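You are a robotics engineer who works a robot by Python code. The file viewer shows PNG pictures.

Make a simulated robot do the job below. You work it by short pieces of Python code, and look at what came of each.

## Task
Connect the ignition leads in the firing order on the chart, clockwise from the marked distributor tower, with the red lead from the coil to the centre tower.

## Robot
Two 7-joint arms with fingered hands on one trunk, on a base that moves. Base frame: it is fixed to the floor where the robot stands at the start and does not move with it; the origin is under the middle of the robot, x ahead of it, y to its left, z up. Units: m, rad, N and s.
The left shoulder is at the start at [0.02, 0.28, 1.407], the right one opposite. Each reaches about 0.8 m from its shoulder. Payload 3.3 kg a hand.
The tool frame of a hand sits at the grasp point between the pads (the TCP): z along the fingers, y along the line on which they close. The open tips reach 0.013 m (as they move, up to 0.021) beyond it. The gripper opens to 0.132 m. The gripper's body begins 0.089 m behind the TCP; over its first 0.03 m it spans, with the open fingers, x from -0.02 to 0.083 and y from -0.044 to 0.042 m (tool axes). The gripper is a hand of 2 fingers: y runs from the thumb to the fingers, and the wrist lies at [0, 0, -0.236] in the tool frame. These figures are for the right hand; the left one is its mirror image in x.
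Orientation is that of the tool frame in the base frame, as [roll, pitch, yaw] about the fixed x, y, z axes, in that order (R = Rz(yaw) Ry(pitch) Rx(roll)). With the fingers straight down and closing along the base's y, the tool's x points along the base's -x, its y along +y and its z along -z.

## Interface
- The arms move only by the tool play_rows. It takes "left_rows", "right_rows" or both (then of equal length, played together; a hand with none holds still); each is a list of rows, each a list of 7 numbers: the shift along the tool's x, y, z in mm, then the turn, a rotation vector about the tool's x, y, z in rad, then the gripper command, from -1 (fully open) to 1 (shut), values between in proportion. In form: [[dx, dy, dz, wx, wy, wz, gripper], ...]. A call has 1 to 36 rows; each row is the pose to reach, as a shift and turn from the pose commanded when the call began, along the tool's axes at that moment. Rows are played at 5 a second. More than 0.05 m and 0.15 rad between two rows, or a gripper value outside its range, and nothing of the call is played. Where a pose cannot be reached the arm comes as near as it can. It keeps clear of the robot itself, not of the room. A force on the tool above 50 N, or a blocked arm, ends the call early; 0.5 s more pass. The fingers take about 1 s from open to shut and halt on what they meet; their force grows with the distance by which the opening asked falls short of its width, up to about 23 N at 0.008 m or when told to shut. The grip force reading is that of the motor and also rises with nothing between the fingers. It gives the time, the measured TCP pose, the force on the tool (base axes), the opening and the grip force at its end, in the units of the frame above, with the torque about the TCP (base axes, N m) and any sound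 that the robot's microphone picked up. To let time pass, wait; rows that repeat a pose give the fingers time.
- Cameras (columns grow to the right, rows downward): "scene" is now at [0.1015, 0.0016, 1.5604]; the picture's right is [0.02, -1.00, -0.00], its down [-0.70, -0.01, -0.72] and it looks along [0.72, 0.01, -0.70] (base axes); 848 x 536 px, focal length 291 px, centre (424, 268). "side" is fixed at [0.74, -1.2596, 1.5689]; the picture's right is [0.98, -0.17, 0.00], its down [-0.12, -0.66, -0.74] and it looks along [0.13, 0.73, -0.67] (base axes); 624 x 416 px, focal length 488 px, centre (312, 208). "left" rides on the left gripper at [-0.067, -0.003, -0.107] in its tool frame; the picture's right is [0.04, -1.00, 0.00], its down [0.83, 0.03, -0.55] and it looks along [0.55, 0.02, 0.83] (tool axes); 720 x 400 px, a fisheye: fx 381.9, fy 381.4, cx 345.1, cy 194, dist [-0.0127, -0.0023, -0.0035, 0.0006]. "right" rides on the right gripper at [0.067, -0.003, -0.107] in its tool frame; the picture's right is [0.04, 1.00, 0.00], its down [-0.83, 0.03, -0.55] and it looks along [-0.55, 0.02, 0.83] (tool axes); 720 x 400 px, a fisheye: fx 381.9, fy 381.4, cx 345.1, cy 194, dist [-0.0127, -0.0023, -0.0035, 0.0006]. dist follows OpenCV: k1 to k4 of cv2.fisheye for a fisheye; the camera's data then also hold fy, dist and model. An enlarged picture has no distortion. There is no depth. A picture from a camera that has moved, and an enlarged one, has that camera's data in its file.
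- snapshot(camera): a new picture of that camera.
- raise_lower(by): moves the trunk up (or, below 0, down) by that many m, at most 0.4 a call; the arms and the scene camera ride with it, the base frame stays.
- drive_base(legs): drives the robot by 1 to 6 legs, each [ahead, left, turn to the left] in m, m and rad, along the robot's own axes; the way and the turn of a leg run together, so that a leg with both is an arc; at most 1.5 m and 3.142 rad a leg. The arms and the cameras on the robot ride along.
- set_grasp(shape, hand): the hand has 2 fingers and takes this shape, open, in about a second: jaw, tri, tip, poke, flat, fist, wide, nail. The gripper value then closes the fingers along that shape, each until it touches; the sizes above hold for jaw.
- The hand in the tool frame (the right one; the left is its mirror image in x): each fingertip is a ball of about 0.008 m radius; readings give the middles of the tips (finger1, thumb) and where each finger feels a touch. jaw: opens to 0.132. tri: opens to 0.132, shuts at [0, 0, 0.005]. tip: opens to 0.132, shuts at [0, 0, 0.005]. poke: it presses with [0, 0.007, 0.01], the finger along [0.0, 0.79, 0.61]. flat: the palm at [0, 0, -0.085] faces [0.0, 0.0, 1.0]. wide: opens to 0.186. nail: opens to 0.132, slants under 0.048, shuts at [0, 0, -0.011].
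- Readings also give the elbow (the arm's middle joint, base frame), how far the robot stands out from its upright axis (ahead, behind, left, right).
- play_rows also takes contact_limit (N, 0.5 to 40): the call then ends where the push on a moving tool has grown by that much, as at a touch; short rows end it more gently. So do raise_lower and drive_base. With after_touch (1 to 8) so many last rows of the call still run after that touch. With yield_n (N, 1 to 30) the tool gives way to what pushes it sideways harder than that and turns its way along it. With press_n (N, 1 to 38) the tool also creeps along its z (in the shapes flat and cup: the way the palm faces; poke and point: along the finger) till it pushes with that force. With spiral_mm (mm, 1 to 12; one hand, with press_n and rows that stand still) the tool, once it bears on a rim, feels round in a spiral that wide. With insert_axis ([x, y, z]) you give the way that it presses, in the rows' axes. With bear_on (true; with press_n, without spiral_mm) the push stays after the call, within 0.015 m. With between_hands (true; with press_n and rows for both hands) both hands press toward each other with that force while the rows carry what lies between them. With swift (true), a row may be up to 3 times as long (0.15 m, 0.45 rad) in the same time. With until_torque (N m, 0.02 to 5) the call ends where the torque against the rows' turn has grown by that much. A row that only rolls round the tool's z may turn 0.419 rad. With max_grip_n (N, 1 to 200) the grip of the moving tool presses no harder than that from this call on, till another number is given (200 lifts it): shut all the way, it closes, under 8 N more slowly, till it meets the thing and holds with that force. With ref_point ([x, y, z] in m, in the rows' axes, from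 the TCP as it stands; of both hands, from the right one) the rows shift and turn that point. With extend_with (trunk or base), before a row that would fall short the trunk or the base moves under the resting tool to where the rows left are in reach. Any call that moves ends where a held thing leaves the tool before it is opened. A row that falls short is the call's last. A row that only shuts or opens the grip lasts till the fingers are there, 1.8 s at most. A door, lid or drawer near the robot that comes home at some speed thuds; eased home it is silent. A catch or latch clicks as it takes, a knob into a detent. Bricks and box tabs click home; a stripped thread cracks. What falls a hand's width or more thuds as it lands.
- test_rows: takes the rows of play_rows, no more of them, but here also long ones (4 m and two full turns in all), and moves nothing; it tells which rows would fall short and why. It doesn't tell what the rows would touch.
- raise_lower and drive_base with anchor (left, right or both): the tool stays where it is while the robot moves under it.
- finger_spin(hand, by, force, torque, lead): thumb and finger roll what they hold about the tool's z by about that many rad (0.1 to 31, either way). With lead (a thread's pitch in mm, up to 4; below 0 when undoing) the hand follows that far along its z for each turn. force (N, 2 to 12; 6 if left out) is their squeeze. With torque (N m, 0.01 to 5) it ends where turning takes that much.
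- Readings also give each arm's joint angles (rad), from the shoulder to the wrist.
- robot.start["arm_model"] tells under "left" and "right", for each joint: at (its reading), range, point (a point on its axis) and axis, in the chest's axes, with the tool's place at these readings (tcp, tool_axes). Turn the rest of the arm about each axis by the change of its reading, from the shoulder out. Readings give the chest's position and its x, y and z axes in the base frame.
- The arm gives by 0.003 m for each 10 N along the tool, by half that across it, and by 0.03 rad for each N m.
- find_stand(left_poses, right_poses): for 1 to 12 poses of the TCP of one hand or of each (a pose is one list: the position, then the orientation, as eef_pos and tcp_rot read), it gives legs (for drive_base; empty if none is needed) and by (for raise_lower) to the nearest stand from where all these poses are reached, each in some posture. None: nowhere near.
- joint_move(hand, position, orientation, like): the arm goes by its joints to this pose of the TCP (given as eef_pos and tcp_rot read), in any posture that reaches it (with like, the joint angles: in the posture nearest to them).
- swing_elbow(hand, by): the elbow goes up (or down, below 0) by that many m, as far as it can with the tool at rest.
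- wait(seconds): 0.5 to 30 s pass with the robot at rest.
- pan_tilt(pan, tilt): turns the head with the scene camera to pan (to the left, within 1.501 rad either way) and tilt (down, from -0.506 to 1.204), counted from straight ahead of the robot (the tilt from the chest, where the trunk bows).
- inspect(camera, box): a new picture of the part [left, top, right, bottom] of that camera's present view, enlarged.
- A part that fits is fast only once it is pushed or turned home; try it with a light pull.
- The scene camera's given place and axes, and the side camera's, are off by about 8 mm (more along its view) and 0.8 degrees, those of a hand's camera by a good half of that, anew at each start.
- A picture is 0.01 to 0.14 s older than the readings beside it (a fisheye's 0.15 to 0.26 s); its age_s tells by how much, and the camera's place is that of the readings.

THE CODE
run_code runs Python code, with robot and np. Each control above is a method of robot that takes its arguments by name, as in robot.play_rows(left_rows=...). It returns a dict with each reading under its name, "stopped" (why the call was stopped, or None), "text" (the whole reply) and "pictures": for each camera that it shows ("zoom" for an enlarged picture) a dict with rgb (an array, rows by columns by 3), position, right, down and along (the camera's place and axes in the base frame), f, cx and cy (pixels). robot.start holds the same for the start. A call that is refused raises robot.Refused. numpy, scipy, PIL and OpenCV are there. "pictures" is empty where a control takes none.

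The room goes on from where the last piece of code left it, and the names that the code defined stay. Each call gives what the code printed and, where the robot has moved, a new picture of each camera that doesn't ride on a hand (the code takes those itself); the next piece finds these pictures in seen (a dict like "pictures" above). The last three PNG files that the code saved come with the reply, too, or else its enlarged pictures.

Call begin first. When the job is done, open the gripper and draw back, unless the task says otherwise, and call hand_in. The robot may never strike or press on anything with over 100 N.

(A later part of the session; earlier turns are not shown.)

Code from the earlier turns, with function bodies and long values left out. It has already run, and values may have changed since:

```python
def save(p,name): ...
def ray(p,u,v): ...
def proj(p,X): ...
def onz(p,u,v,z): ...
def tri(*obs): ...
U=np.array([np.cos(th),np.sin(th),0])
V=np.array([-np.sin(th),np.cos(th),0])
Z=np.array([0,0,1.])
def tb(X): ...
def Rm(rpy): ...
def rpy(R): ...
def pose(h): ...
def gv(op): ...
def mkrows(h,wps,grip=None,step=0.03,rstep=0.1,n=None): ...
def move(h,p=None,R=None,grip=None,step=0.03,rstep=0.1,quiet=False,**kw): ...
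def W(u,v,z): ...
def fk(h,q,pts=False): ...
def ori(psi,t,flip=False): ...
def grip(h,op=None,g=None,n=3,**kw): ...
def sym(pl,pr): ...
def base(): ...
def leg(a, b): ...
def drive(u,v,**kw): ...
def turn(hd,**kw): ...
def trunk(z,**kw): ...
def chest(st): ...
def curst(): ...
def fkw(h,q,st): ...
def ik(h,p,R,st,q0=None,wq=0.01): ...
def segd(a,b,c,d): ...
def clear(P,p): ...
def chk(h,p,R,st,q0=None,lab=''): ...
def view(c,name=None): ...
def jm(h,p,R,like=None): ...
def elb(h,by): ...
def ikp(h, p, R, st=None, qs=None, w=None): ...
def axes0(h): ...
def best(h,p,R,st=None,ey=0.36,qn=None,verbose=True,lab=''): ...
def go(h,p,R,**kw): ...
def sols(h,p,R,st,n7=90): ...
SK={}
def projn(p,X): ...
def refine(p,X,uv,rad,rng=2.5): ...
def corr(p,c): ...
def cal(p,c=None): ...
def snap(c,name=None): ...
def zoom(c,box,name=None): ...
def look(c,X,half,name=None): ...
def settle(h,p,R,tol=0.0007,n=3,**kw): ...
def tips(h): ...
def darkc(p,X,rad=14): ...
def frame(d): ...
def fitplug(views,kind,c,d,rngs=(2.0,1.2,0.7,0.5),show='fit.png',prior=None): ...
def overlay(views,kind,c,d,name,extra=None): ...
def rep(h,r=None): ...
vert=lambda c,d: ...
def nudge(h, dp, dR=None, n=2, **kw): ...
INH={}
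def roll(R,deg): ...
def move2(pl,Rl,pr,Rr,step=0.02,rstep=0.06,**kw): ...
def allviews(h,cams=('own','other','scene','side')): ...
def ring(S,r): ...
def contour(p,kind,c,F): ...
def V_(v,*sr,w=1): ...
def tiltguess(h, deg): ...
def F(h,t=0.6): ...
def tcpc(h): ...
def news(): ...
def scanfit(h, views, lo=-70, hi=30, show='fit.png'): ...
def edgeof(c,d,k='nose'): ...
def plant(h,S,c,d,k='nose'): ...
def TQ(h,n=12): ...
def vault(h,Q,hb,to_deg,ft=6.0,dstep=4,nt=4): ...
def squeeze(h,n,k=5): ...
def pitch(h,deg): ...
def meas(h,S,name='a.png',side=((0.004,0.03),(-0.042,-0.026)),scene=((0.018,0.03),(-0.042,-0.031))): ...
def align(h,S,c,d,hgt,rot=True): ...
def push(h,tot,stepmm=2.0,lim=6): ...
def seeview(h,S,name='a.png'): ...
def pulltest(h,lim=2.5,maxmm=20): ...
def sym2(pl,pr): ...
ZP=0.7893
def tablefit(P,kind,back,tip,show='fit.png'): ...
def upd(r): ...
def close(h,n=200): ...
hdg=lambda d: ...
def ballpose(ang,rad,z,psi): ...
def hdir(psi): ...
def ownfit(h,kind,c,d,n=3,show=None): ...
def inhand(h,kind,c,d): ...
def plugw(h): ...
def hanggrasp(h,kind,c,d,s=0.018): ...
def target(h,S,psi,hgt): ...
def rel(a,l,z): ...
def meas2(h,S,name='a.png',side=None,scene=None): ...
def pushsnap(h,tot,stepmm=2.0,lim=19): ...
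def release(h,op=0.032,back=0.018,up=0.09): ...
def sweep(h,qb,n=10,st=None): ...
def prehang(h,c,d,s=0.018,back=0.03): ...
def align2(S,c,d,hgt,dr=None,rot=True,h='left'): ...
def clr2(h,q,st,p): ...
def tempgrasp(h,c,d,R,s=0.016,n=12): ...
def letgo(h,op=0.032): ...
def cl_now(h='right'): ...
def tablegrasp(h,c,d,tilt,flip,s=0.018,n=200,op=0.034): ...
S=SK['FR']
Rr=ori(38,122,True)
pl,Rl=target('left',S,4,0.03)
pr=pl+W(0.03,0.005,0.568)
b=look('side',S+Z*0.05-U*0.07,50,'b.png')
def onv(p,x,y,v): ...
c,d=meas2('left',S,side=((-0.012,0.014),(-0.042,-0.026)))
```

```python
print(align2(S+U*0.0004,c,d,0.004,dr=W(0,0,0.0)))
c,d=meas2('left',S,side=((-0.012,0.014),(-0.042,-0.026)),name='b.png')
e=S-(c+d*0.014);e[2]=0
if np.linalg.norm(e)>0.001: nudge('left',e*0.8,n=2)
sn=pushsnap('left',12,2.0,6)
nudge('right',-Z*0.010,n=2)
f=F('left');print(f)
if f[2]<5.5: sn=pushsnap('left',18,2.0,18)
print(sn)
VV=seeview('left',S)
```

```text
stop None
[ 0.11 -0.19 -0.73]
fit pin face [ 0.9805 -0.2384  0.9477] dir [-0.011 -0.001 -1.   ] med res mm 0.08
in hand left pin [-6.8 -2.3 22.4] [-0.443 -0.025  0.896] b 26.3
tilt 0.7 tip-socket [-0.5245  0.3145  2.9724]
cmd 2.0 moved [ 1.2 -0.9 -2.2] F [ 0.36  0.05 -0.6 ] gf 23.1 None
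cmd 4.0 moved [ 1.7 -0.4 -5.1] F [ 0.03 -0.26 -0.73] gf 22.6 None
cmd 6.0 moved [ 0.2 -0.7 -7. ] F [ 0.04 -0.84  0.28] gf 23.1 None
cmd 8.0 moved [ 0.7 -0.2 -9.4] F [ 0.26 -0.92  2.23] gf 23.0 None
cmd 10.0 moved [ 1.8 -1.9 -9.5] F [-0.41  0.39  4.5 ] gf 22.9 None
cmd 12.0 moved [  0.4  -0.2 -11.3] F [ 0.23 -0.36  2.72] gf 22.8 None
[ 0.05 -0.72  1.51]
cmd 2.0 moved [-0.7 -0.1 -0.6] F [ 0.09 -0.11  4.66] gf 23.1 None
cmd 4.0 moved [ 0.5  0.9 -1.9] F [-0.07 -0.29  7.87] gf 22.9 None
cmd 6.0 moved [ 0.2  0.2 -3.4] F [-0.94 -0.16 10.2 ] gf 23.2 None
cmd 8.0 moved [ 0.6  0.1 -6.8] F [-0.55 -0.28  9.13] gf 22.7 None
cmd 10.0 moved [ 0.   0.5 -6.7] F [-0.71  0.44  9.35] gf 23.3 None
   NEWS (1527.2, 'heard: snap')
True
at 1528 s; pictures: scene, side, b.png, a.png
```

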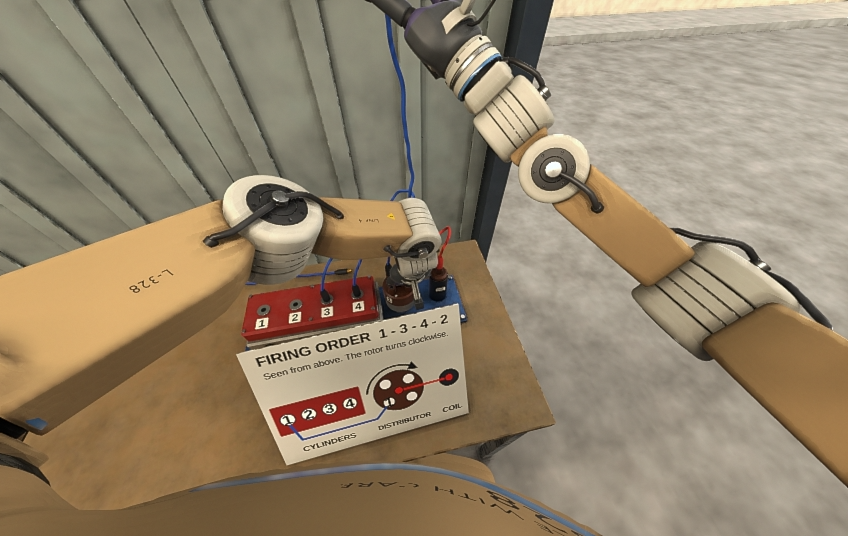

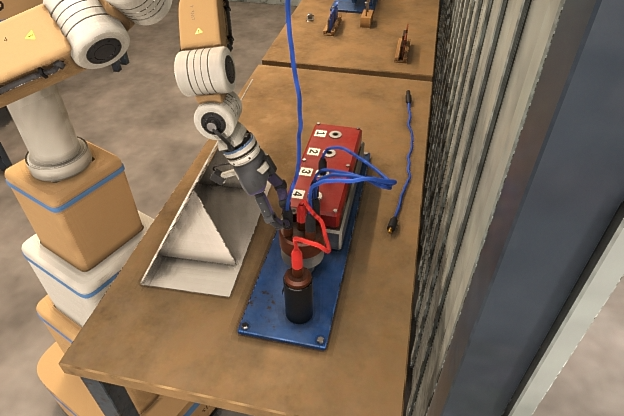

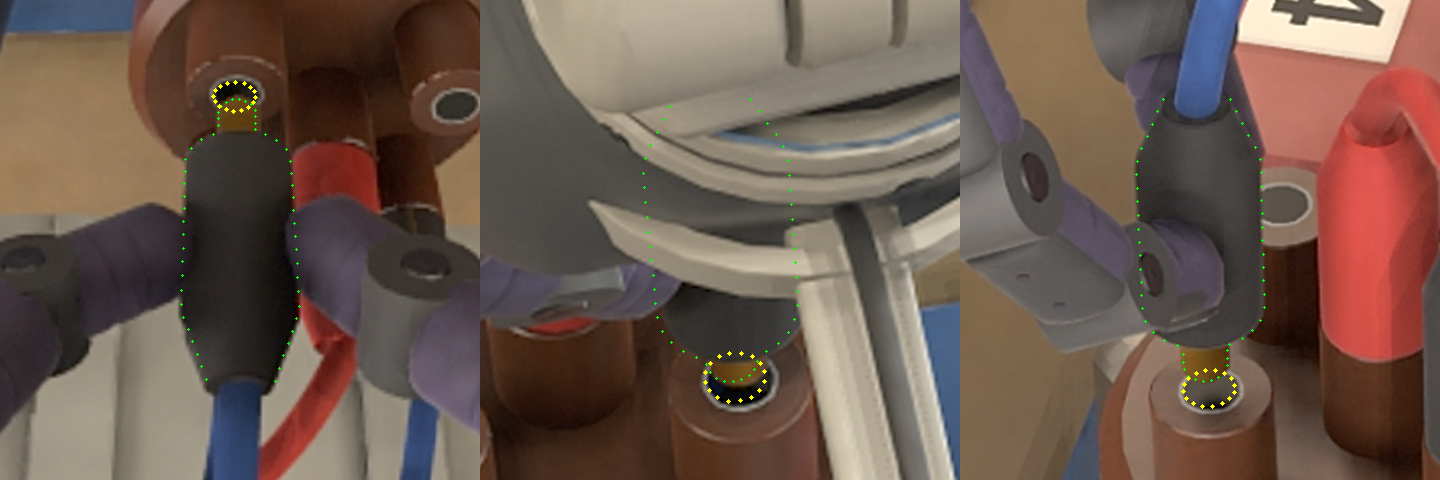

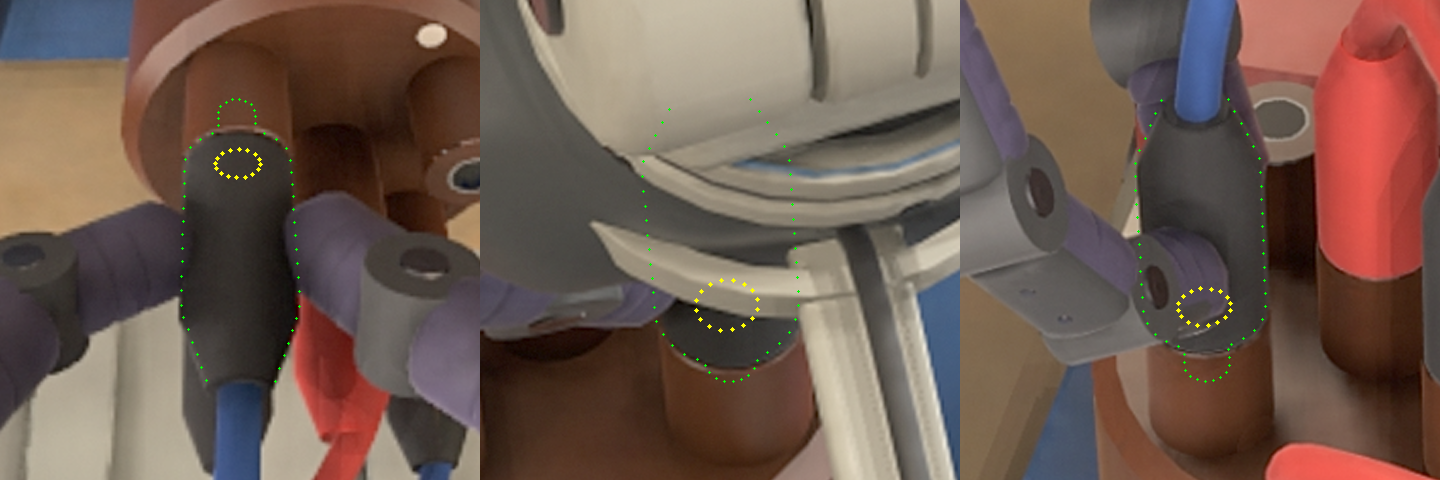

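```python
pulltest('left')
letgo('left',0.029)
r=nudge('left',W(-0.003,0,0.03),n=4,contact_limit=3);print(r['stopped'])
r=nudge('left',W(-0.002,0,0.04),n=4,contact_limit=3);print(r['stopped'])
print('cam',tb(snap('left')['position']))
r=nudge('left',W(-0.045,0.0,0.055),n=4,contact_limit=3);print(r['stopped'])
move('left',W(0.89,0.0,1.17),ori(-25,30,True),contact_limit=6);news()
rep('right')
S=SK['w2']
INH['right']=('nose',np.array([10.1,-2.1,19.7])/1000,np.array([0.57,-0.036,0.821]))
for psi in (5,20,35):
  p,R=target('right',S,psi,-0.03)
  for st in ([0.45,0.1,0,1.36],[0.45,0.2,0,1.36],[0.45,0.1,15,1.36],[0.45,0.2,10,1.30]):
    best('right',p,R,st=st,lab=str((psi,st)))
```

```text
pull [-0.5 -0.3 -0.3] F [ 0.99 -1.3   2.4 ]
  pull [ 0.7 -1.2  0.1] F [ 0.61 -0.47 -3.03]
  back [ 0.52 -1.4   3.09]
None
None
cam [ 0.8686 -0.2461  1.086 ]
None
left t 1551.1 tb [ 0.895  -0.017   1.1631] z_t [ 0.46 -0.2  -0.87] F [ 1.  -0.6 -0.7] op 0.0294 gf 0.1 elb [0.786 0.194 1.558] q [ 2.42  0.71 -2.55  2.52 -0.85 -0.41  1.48] STOP: None
   >> left hand out of reach, approached as far as the arm can: row 9 (row 9: joint 3, 4 at its end (1 is at the shoulder); short by 0.018 m and 0.035 rad)
   NEWS (1551.1, 'left hand out of reach, approached as far as the arm can: row 9 (row 9: joint 3, 4 at its end (1 is at the shoulder); short by 0.018 m and 0.035 rad)')
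right t 1551.1 tb [ 1.0109 -0.2336  1.5201] z_t [0.67 0.52 0.53] F [ 0.8 -0.2  0.4] op 0.0196 gf 22.7 elb [ 0.638 -0.496  1.3  ] q [ 1.17 -0.05 -0.99  1.25  0.17  0.08  2.52] STOP: None
   >> left hand out of reach, approached as far as the arm can: row 9 (row 9: joint 3, 4 at its end (1 is at the shoulder); short by 0.018 m and 0.035 rad)
(5, [0.45, 0.1, 0, 1.36])   best right mg 0.41 q [ 0.92  0.01 -1.24  0.97 -0.56 -0.91  0.08] elb [ 0.71 -0.16  1.19] wr [0.86 0.04 1.11] chart [0.201, 0.119, 0.091, 0.081] fkerr 0.0012
(5, [0.45, 0.2, 0, 1.36])   best right mg 0.73 q [ 0.96  0.32 -1.33  1.24 -0.67 -0.8   0.25] elb [ 0.71 -0.15  1.2 ] wr [0.86 0.04 1.11] chart [0.21, 0.129, 0.091, 0.081] fkerr 0.0012
(5, [0.45, 0.1, 15, 1.36])   best right mg 0.76 q [ 0.74  0.36 -1.04  1.41 -0.66 -1.14  0.25] elb [ 0.76 -0.19  1.16] wr [0.86 0.04 1.11] chart [0.151, 0.116, 0.091, 0.081] fkerr 0.0010
(5, [0.45, 0.2, 10, 1.3])   best right mg 0.56 q [ 0.45  0.28 -0.32  1.66 -0.91 -1.33 -0.22] elb [ 0.68 -0.12  1.06] wr [0.86 0.04 1.11] chart [0.154, 0.072, 0.086, 0.081] fkerr 0.0006
(20, [0.45, 0.1, 0, 1.36])   best right mg 0.51 q [ 0.99  0.11 -1.36  1.02 -0.62 -0.66  0.02] elb [ 0.72 -0.18  1.2 ] wr [0.87 0.01 1.11] chart [0.208, 0.129, 0.095, 0.086] fkerr 0.0012
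(20, [0.45, 0.2, 0, 1.36])   best right mg 0.76 q [ 0.81  0.36 -1.02  1.23 -0.68 -0.7  -0.25] elb [ 0.69 -0.16  1.18] wr [0.87 0.01 1.11] chart [0.206, 0.119, 0.094, 0.086] fkerr 0.0010
(20, [0.45, 0.1, 15, 1.36])   best right mg 0.74 q [ 0.49  0.34 -0.67  1.48 -0.54 -1.07 -0.42] elb [ 0.71 -0.2   1.12] wr [0.87 0.01 1.11] chart [0.153, 0.092, 0.094, 0.086] fkerr 0.0008
(20, [0.45, 0.2, 10, 1.3])   best right mg 0.58 q [ 1.47  0.67 -1.98  1.69 -0.62 -0.54  0.68] elb [ 0.79 -0.19  1.26] wr [0.87 0.01 1.11] chart [0.238, 0.149, 0.095, 0.086] fkerr 0.0012
(35, [0.45, 0.1, 0, 1.36])   best right mg 0.56 q [ 1.06  0.15 -1.44  0.97 -0.64 -0.39 -0.15] elb [ 0.73 -0.2   1.22] wr [ 0.89 -0.03  1.11] chart [0.216, 0.139, 0.104, 0.098] fkerr 0.0013
(35, [0.45, 0.2, 0, 1.36])   best right mg 0.66 q [ 0.79  0.35 -0.87  1.11 -0.8  -0.54 -0.58] elb [ 0.69 -0.16  1.18] wr [ 0.89 -0.03  1.11] chart [0.206, 0.122, 0.104, 0.098] fkerr 0.0010
(35, [0.45, 0.1, 15, 1.36])   best right mg 0.71 q [ 0.46  0.32 -0.47  1.43 -0.75 -0.92 -0.65] elb [ 0.71 -0.2   1.12] wr [ 0.89 -0.03  1.11] chart [0.155, 0.093, 0.103, 0.097] fkerr 0.0007
(35, [0.45, 0.2, 10, 1.3])   best right mg 0.55 q [ 0.88  0.74 -1.03  1.59 -0.92 -0.53 -0.05] elb [ 0.74 -0.21  1.16] wr [ 0.89 -0.03  1.11] chart [0.165, 0.13, 0.104, 0.098] fkerr 0.0010
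at 1551 s; pictures: scene, side
```

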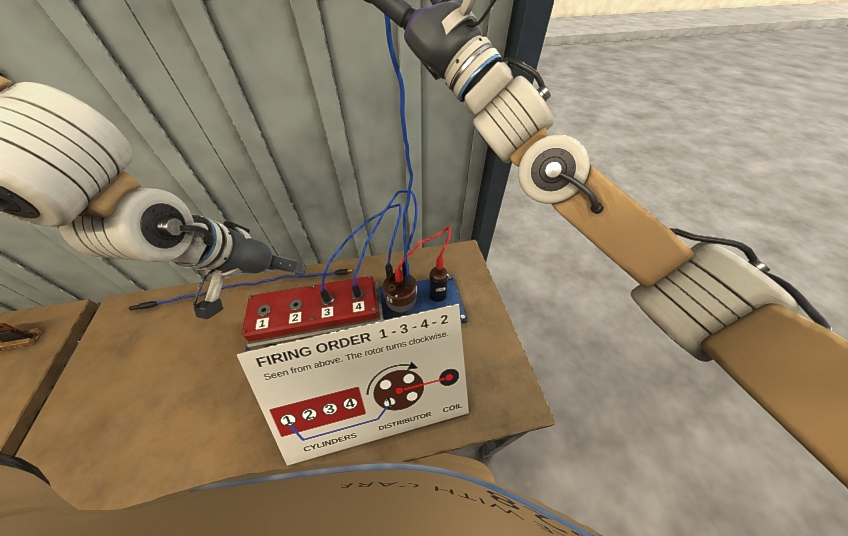

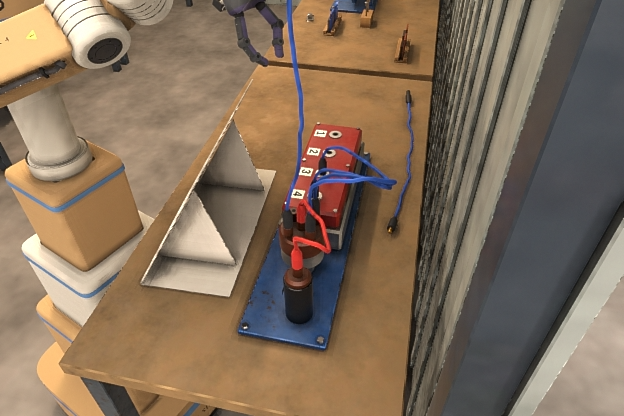

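```python
move('right',W(0.98,-0.20,1.44),ori(30,108,True),step=0.02,rstep=0.06,contact_limit=5);news()
elb('right',0.03)
turn(0,anchor='right');rep('right');news()
drive(0.45,-0.04,anchor='right');rep('right');news()
move('right',W(0.97,-0.20,1.36),ori(20,95,True),step=0.02,rstep=0.06,contact_limit=5);news()
drive(0.45,0.17);rep('right');rep('left');news()
upd(robot.pan_tilt(pan=-0.2,tilt=0.9))
```

```text
right t 1556.0 tb [ 0.9808 -0.1979  1.4416] z_t [0.82 0.48 0.31] F [-0.2  0.5  0.1] op 0.0196 gf 23.2 elb [ 0.619 -0.502  1.265] q [ 1.04 -0.01 -1.11  1.58  0.2  -0.38  2.36] STOP: None
right t 1557.0 tb [ 0.9807 -0.1978  1.4415] z_t [0.82 0.48 0.31] F [ 0.3 -0.4  0.1] op 0.0196 gf 23.2 elb [ 0.626 -0.516  1.291] q [ 1.16  0.04 -1.27  1.57  0.31 -0.4   2.49] STOP: None
base [ 0.4511 -0.1663 -0.0835] stop None
right t 1560.3 tb [ 0.9802 -0.199   1.4409] z_t [0.82 0.48 0.31] F [-0.3 -0.4 -0.3] op 0.0188 gf 22.8 elb [ 0.71  -0.544  1.272] q [ 1.05  0.43 -1.22  2.01  0.56 -0.7   2.25] STOP: None
base [ 0.4492 -0.0395 -0.0262] stop None
right t 1563.5 tb [ 0.9816 -0.2018  1.4415] z_t [0.82 0.47 0.31] F [-0.1  1.  -0.9] op 0.0187 gf 22.5 elb [ 0.648 -0.535  1.307] q [ 1.02  0.89 -1.12  2.13  0.36 -0.5   2.6 ] STOP: None
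right t 1567.5 tb [ 0.9681 -0.2002  1.3594] z_t [0.93 0.35 0.09] F [1.2 0.3 0.1] op 0.0187 gf 22.8 elb [ 0.641 -0.514  1.267] q [ 0.87  0.8  -1.15  2.27  0.5  -0.85  2.32] STOP: None
base [ 0.4509  0.1655 -0.3126] stop None
right t 1569.2 tb [0.9691 0.0071 1.3593] z_t [0.93 0.35 0.08] F [-0.1  0.4 -0.6] op 0.0187 gf 22.7 elb [ 0.644 -0.307  1.27 ] q [ 0.87  0.8  -1.15  2.26  0.5  -0.85  2.33] STOP: None
left t 1569.2 tb [0.8158 0.4611 1.1626] z_t [ 0.5  -0.03 -0.87] F [-0.2  0.7 -0.6] op 0.0294 gf 0.0 elb [0.64  0.625 1.558] q [ 2.41  0.71 -2.55  2.52 -0.85 -0.42  1.48] STOP: None
at 1571 s; pictures: scene, side
```

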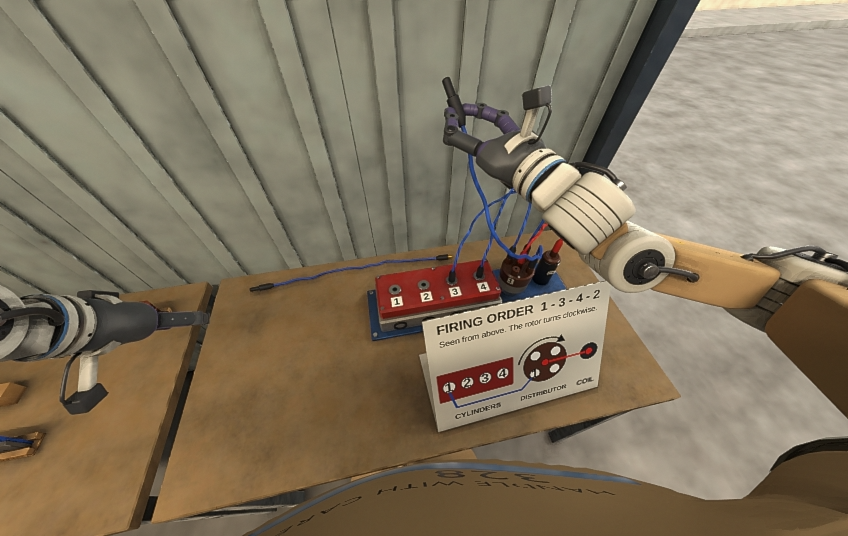

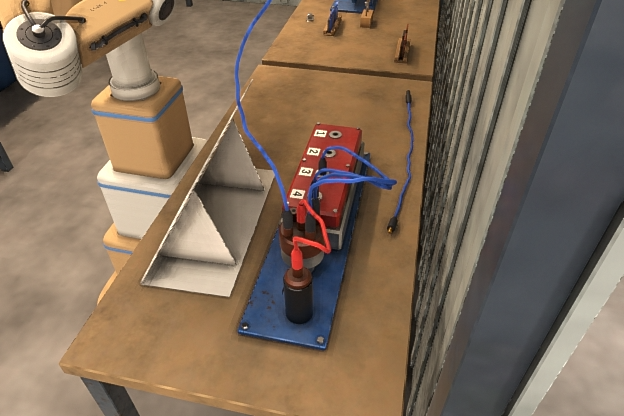

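```python
move('right',W(0.98,0.02,1.31),roll(ori(15,80,True),-85),step=0.02,rstep=0.07,contact_limit=5);news()
a=zoom('side',[150,0,450,260],'a.png')
move('right',W(0.99,0.04,1.22),roll(ori(15,52,True),-135),step=0.02,rstep=0.07,contact_limit=5);news();print(cl_now())
```

```text
right t 1575.5 tb [0.9791 0.019  1.3084] z_t [ 0.95  0.26 -0.17] F [-0.   0.3  0.4] op 0.0187 gf 22.8 elb [ 0.681 -0.302  1.324] q [ 1.2   0.78 -1.39  2.23  0.08 -1.17  1.4 ] STOP: None
right t 1580.3 tb [0.9901 0.0412 1.2196] z_t [ 0.76  0.2  -0.62] F [-0.4 -0.6 -0.8] op 0.0187 gf 22.8 elb [ 0.736 -0.223  1.383] q [ 1.47  0.48 -1.32  1.87 -1.27 -0.82  1.67] STOP: None
[0.366, 0.366, 0.336, 0.256]
at 1580 s; pictures: scene, side, a.png
```

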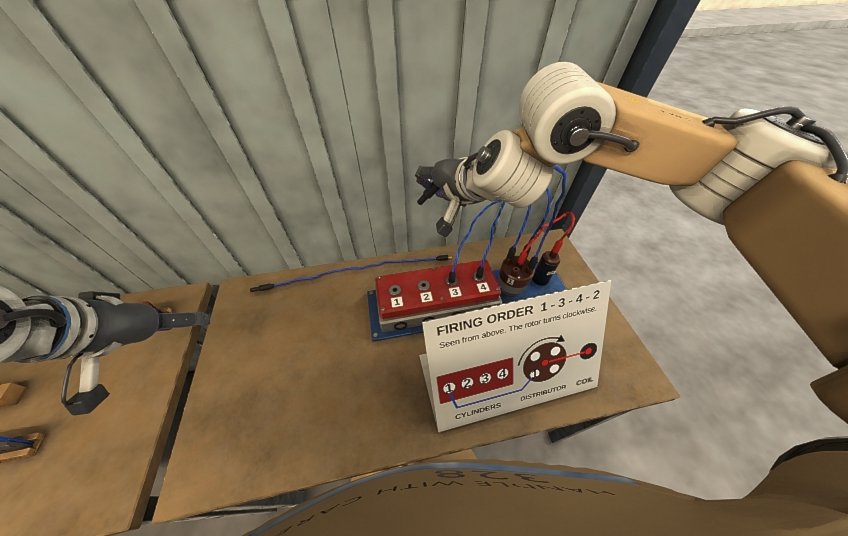

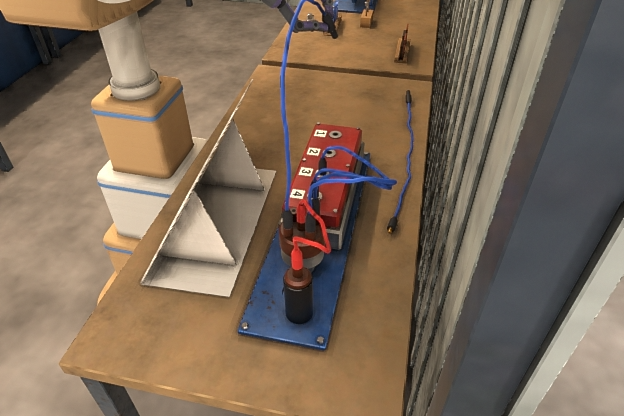

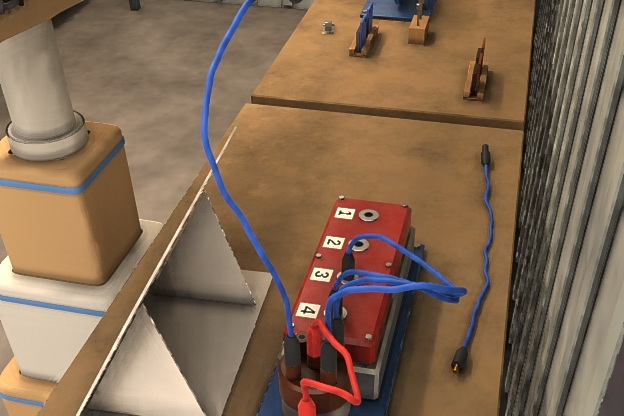

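```python
move('right',W(1.0,0.058,1.10),ori(10,27,False),step=0.02,rstep=0.06,contact_limit=5);news();print(cl_now())
p,R=target('right',S,10,0.03)
move('right',p,R,step=0.015,rstep=0.05,contact_limit=4);news();print(cl_now(),F('right',1.5))
c,d=meas2('right',S,side=((0.004,0.028),(-0.042,-0.026)))
b=zoom('side',[200,60,420,280],'b.png')
```

```text
right t 1585.8 tb [0.9997 0.0592 1.1   ] z_t [ 0.45  0.08 -0.89] F [-0.6  0.7  0.3] op 0.0187 gf 22.6 elb [ 0.76  -0.14   1.382] q [ 1.49  0.18 -1.55  1.22 -1.22 -0.42  0.78] STOP: None
[0.361, 0.351, 0.291, 0.194]
right t 1591.1 tb [0.9975 0.0571 0.9754] z_t [ 0.56  0.13 -0.82] F [-0.6  0.2  0.5] op 0.0187 gf 23.0 elb [ 0.739 -0.158  1.302] q [ 1.24  0.24 -1.76  1.23 -0.69 -0.6   0.6 ] STOP: None
[0.288, 0.204, 0.148, 0.117] [ 0.08  0.02 -0.12]
fit nose face [0.9993 0.0573 0.9523] dir [-0.066  0.03  -0.997] med res mm 0.03
in hand right nose [11.2 -1.7 21.2] [0.618 0.008 0.787] b 38.1
tilt 4.2 tip-socket [-2.8972  0.2941 28.8372]
at 1593 s; pictures: scene, side, a.png, b.png
```

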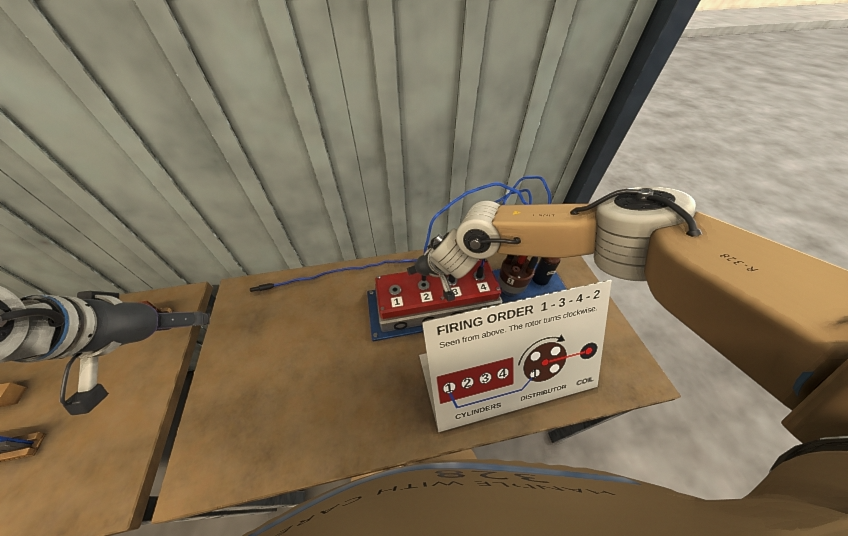

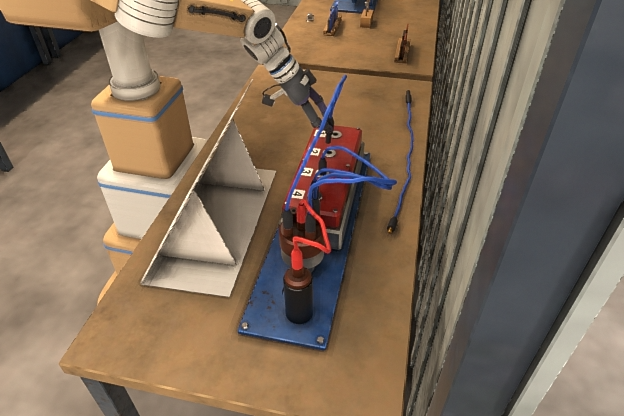

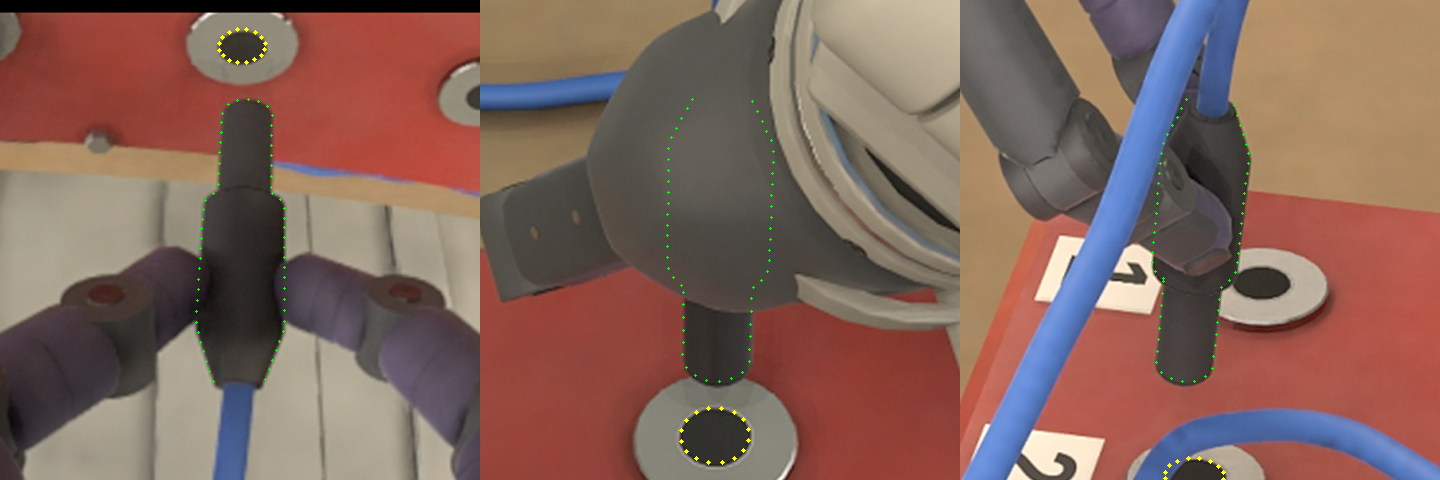

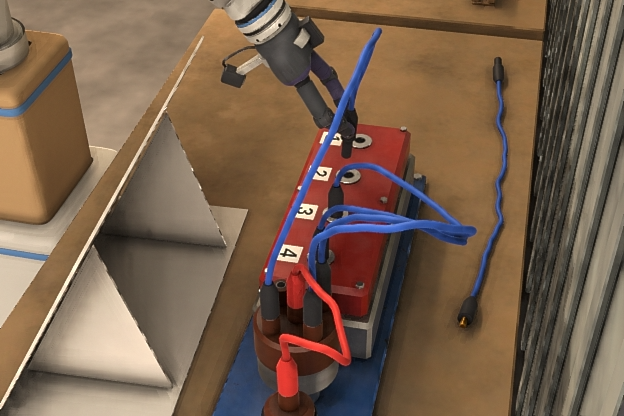

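```python
print(align('right',S,c,d,0.004));news();print(cl_now())
c,d=meas2('right',S,side=((0.004,0.028),(-0.042,-0.026)))
b=look('side',S+Z*0.1-U*0.1,60,'b.png')
```

```text
[ 0.17 -0.16  0.  ]
[0.273, 0.166, 0.112, 0.092]
fit nose face [1.0005 0.0595 0.9274] dir [ 0.007  0.005 -1.   ] med res mm 0.04
in hand right nose [11.4 -1.7 20.4] [0.612 0.007 0.791] b 37.8
tilt 0.5 tip-socket [0.3332 1.8454 3.8737]
at 1595 s; pictures: scene, side, a.png, b.png
```

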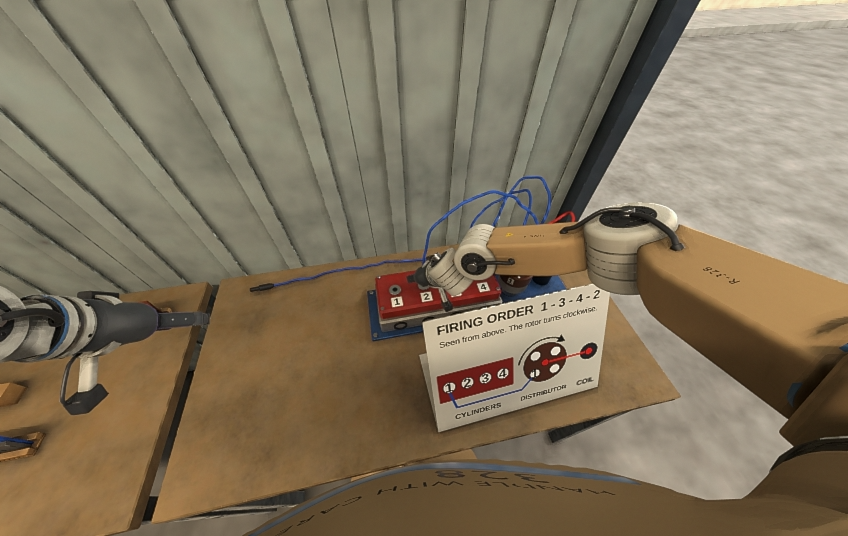

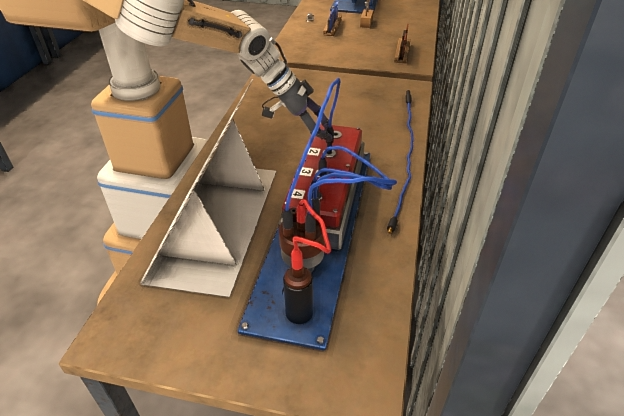

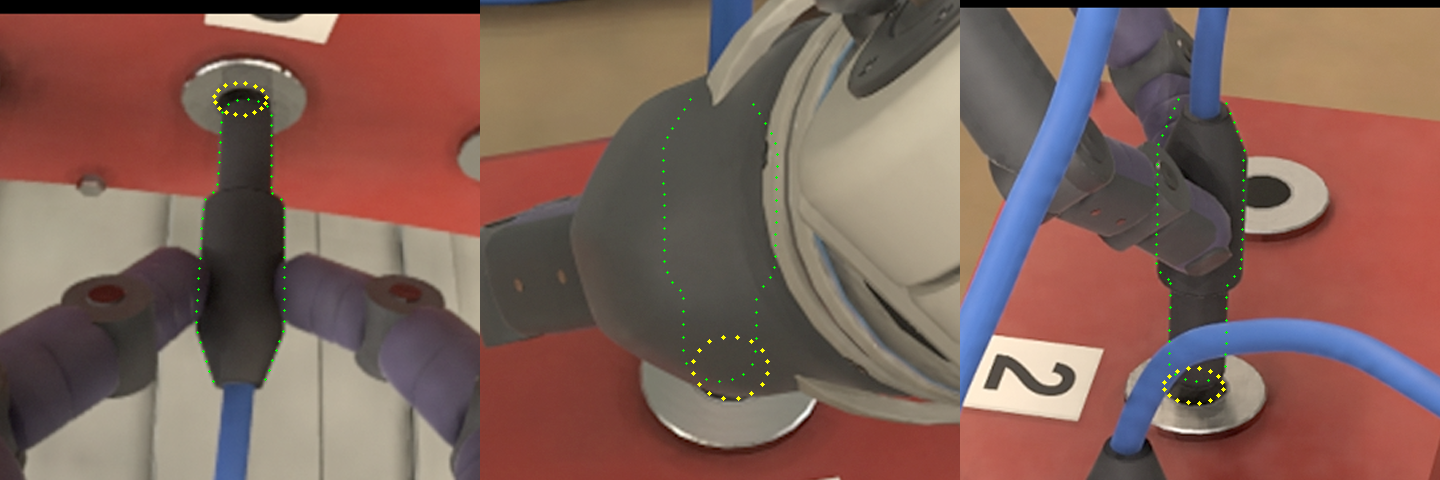

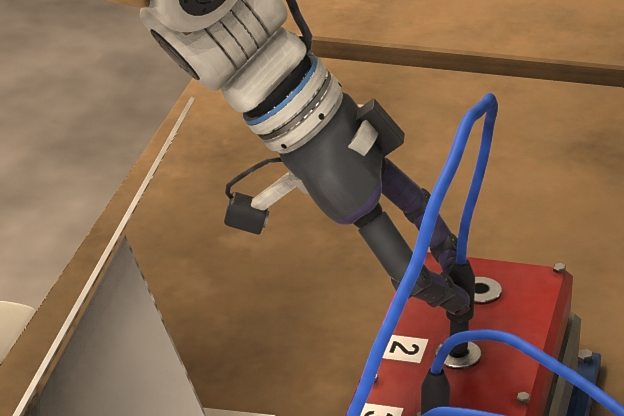

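```python
nudge('right',W(-0.0003,-0.0013,0),n=2);F('right')
sn=pushsnap('right',14,2.0,5)
f=F('right');print(f)
if f[2]<4.5: sn=pushsnap('right',28,2.0,19)
print(sn,cl_now())
VV=seeview('right',S)
```

```text
cmd 2.0 moved [ 2.5 -0.3 -0.3] F [0.2  0.2  0.03] gf 22.7 None
cmd 4.0 moved [ 1.8  1.9 -4.6] F [ 0.22  0.09 -0.57] gf 22.5 None
cmd 6.0 moved [ 1.6  1.9 -4.8] F [ 0.27 -0.47 -0.67] gf 23.2 None
cmd 8.0 moved [ 2.4  1.9 -6.1] F [-0.18 -0.02 -0.08] gf 22.8 None
cmd 10.0 moved [  3.1   0.1 -10.2] F [ 0.18  0.19 -0.01] gf 23.3 None
cmd 12.0 moved [  3.5   1.5 -11.1] F [-0.34  0.64 -0.09] gf 22.4 None
cmd 14.0 moved [  3.5   1.3 -11.9] F [-0.21  0.43  2.07] gf 23.0 None
[-0.02  0.56  1.41]
cmd 2.0 moved [-0.3 -0.5 -2.1] F [-0.14  0.07  4.06] gf 23.5 None
cmd 4.0 moved [-0.3 -0.3 -5. ] F [-0.41 -0.1   3.08] gf 23.1 None
cmd 6.0 moved [-0.8  0.7 -6.7] F [-0.44  0.03  3.63] gf 23.0 None
cmd 8.0 moved [-0.3  0.4 -8. ] F [-1.37 -0.07  4.82] gf 23.5 None
cmd 10.0 moved [-0.3  0.4 -8.2] F [-1.27 -0.44  5.64] gf 23.0 None
cmd 12.0 moved [-0.7  0.  -9. ] F [-2.63 -0.45 10.37] gf 23.1 None
cmd 14.0 moved [-0.8  0.1 -9.5] F [-3.27 -1.28 12.65] gf 23.1 None
cmd 16.0 moved [ -0.5   0.9 -10.8] F [-3.48 -1.38 16.11] gf 22.8 None
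cmd 18.0 moved [ -1.8  -0.3 -16.5] F [-2.83 -1.14 11.59] gf 22.7 None
cmd 20.0 moved [ -1.4   0.3 -17.7] F [-1.99 -0.08 10.83] gf 22.7 None
cmd 22.0 moved [ -0.4   0.9 -17.8] F [-4.53 -0.79 12.34] gf 22.7 None
cmd 24.0 moved [ -0.6   0.4 -19.3] F [-4.34  0.21 13.27] gf 22.2 None
   NEWS (1619.4, 'heard: snap')
True [0.257, 0.132, 0.082, 0.074]
at 1620 s; pictures: scene, side, a.png
```

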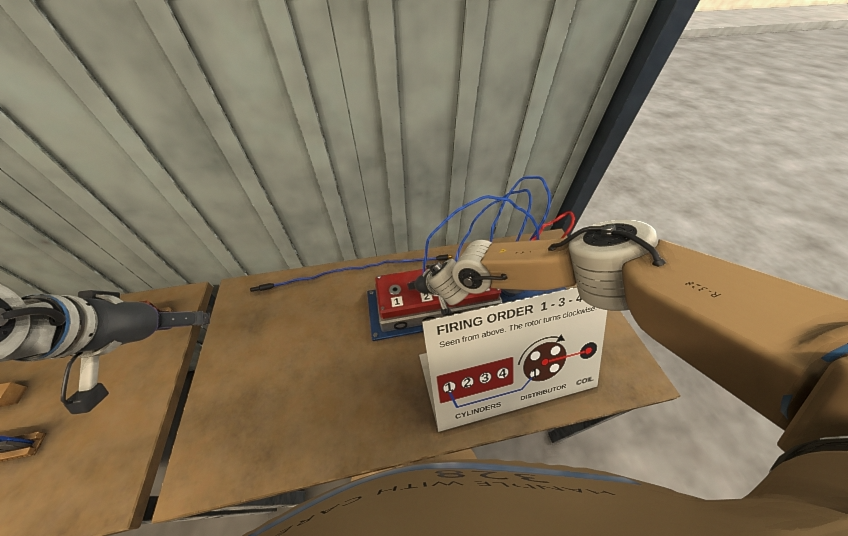

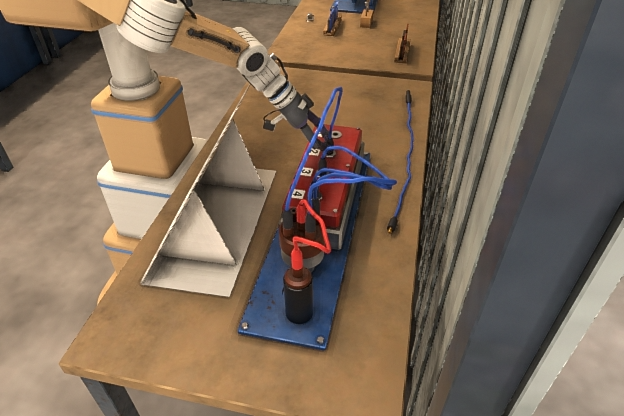

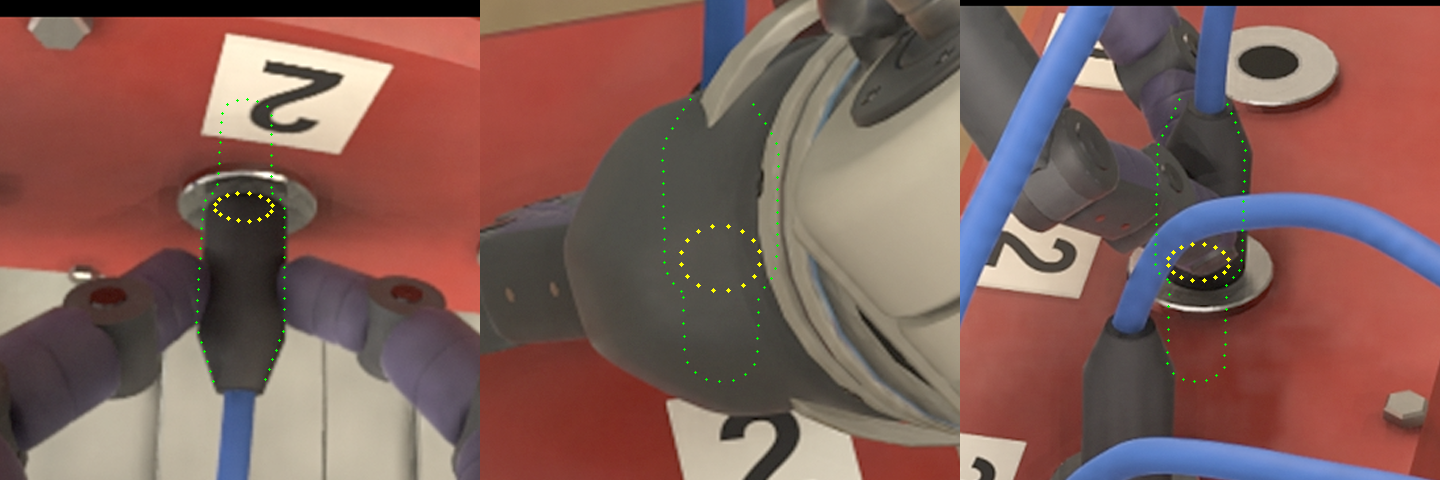

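```python
nudge('right',W(-0.002,0,0),n=2)
pushsnap('right',2,2.0,17)
pulltest('right')
letgo('right',0.029)
for dp in (W(-0.018,0.0,0.028),W(-0.006,0.003,0.05),W(-0.003,0.005,0.045),W(-0.04,0.01,0.05)):
    r=nudge('right',dp,n=4,contact_limit=3);print(r['stopped'],'cam',tb(snap('right')['position']))
move('right',W(0.90,0.06,1.22),ori(20,50,False),contact_limit=5);news()
a=zoom('side',[230,60,450,330],'a.png');b=zoom('scene',[340,150,620,330],'b.png')
```

```text
cmd 2.0 moved [0.3 0.3 0.2] F [-2.29 -1.65 17.84] gf 23.2 None
  pull [-2.   0.2  2. ] F [-0.95 -1.9  10.55]
  pull [-1.9 -0.1  2. ] F [0.84 0.63 0.48]
  pull [-1.8 -0.6  2.7] F [ 1.81  0.62 -4.3 ]
  back [-0.25 -0.02  2.67]
None cam [0.8622 0.0355 0.9917]
None cam [0.8569 0.0392 1.042 ]
None cam [0.8541 0.0421 1.0871]
None cam [0.8126 0.0515 1.1352]
right t 1644.5 tb [0.9006 0.0612 1.2193] z_t [ 0.72  0.26 -0.64] F [ 0.2 -0.1 -0.1] op 0.0276 gf 0.0 elb [ 0.734 -0.202  1.492] q [ 1.92  0.4  -1.81  2.26 -1.22 -0.69  1.48] STOP: None
at 1644 s; pictures: scene, side, a.png, b.png
```

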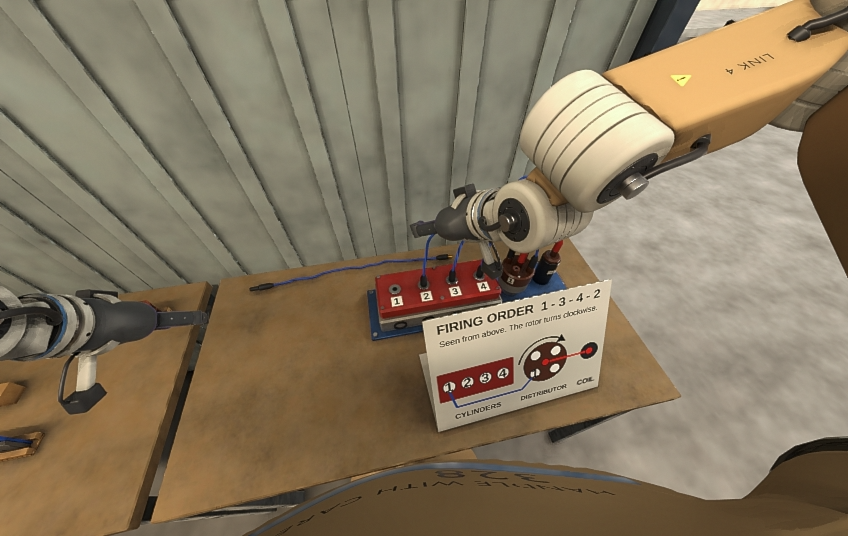

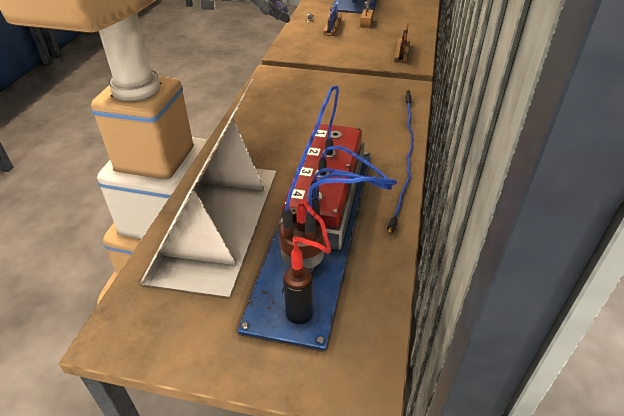

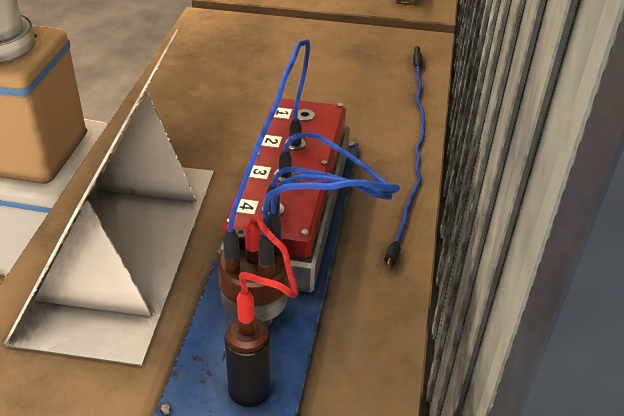

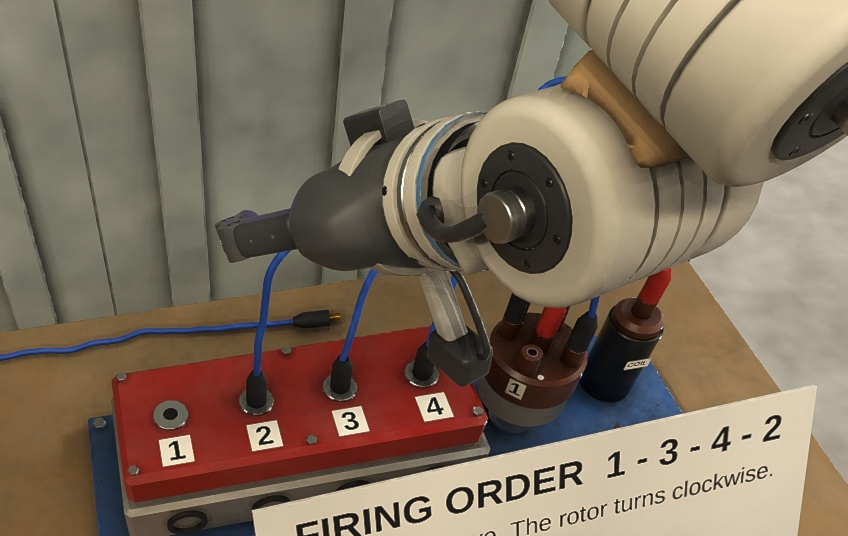

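```python
a=look('scene',W(1.157,0.54,ZP),25,'a.png')
c=W(1.157,0.556,ZP);d=hdir(97)
c,d=fitplug([a,look('side',W(1.157,0.54,ZP),20)],'nose',c,d,rngs=(6,4,3,2,1.2,.7,.5),prior=lambda c,d:np.array([(c[2]-ZP)*1000*2,d[2]*60]),show='fit.png');print(hdg(d))
cC,dC=c,d
for st in ([0.44,0.28,-58,1.2],[0.44,0.28,-48,1.2],[0.44,0.32,-50,1.2]):
    for t in (15,25):
        best('left',c-d*0.016,ori(hdg(d)-180,t,True),st=st,lab=str((st,t)),qn=[0.5,1.7,-1.8,1.1,0.2,0.9,-0.55])
```

```text
fit nose face [1.1593 0.5569 0.79  ] dir [-0.108  0.993  0.045] med res mm 0.05
96.22251180726809
([0.44, 0.28, -58, 1.2], 15)   best left mg 0.70 q [ 0.87  1.54 -1.85  0.73 -0.55  0.85 -0.82] elb [0.95 0.54 1.17] wr [1.15 0.6  1.02] chart [0.372, 0.479, 0.56, 0.592] fkerr 0.0010
([0.44, 0.28, -58, 1.2], 25)   best left mg 0.55 q [-0.18  1.47 -1.11  0.59  0.22  1.07 -0.28] elb [0.93 0.56 1.14] wr [1.15 0.64 1.  ] chart [0.372, 0.483, 0.595, 0.604] fkerr 0.0011
([0.44, 0.28, -48, 1.2], 15)   best left mg 0.37 q [ 1.22  1.16 -2.18  0.4  -0.72  0.96 -0.92] elb [0.94 0.53 1.14] wr [1.15 0.6  1.02] chart [0.407, 0.456, 0.554, 0.592] fkerr 0.0013
([0.44, 0.28, -48, 1.2], 25)   best left mg 0.40 q [ 1.04  1.25 -2.14  0.44 -0.19  1.12 -0.55] elb [0.92 0.56 1.13] wr [1.15 0.64 1.  ] chart [0.413, 0.482, 0.586, 0.604] fkerr 0.0013
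([0.44, 0.32, -50, 1.2], 15)   best left mg 0.54 q [ 1.27  1.24 -2.    0.58 -0.87  0.74 -0.98] elb [0.94 0.57 1.15] wr [1.15 0.6  1.02] chart [0.437, 0.498, 0.568, 0.592] fkerr 0.0011
([0.44, 0.32, -50, 1.2], 25)   best left mg 0.57 q [ 1.13  1.31 -1.98  0.61 -0.56  0.94 -0.82] elb [0.93 0.59 1.15] wr [1.15 0.64 1.  ] chart [0.44, 0.517, 0.593, 0.604] fkerr 0.0011
at 1644 s; pictures: a.png, fit.png
```

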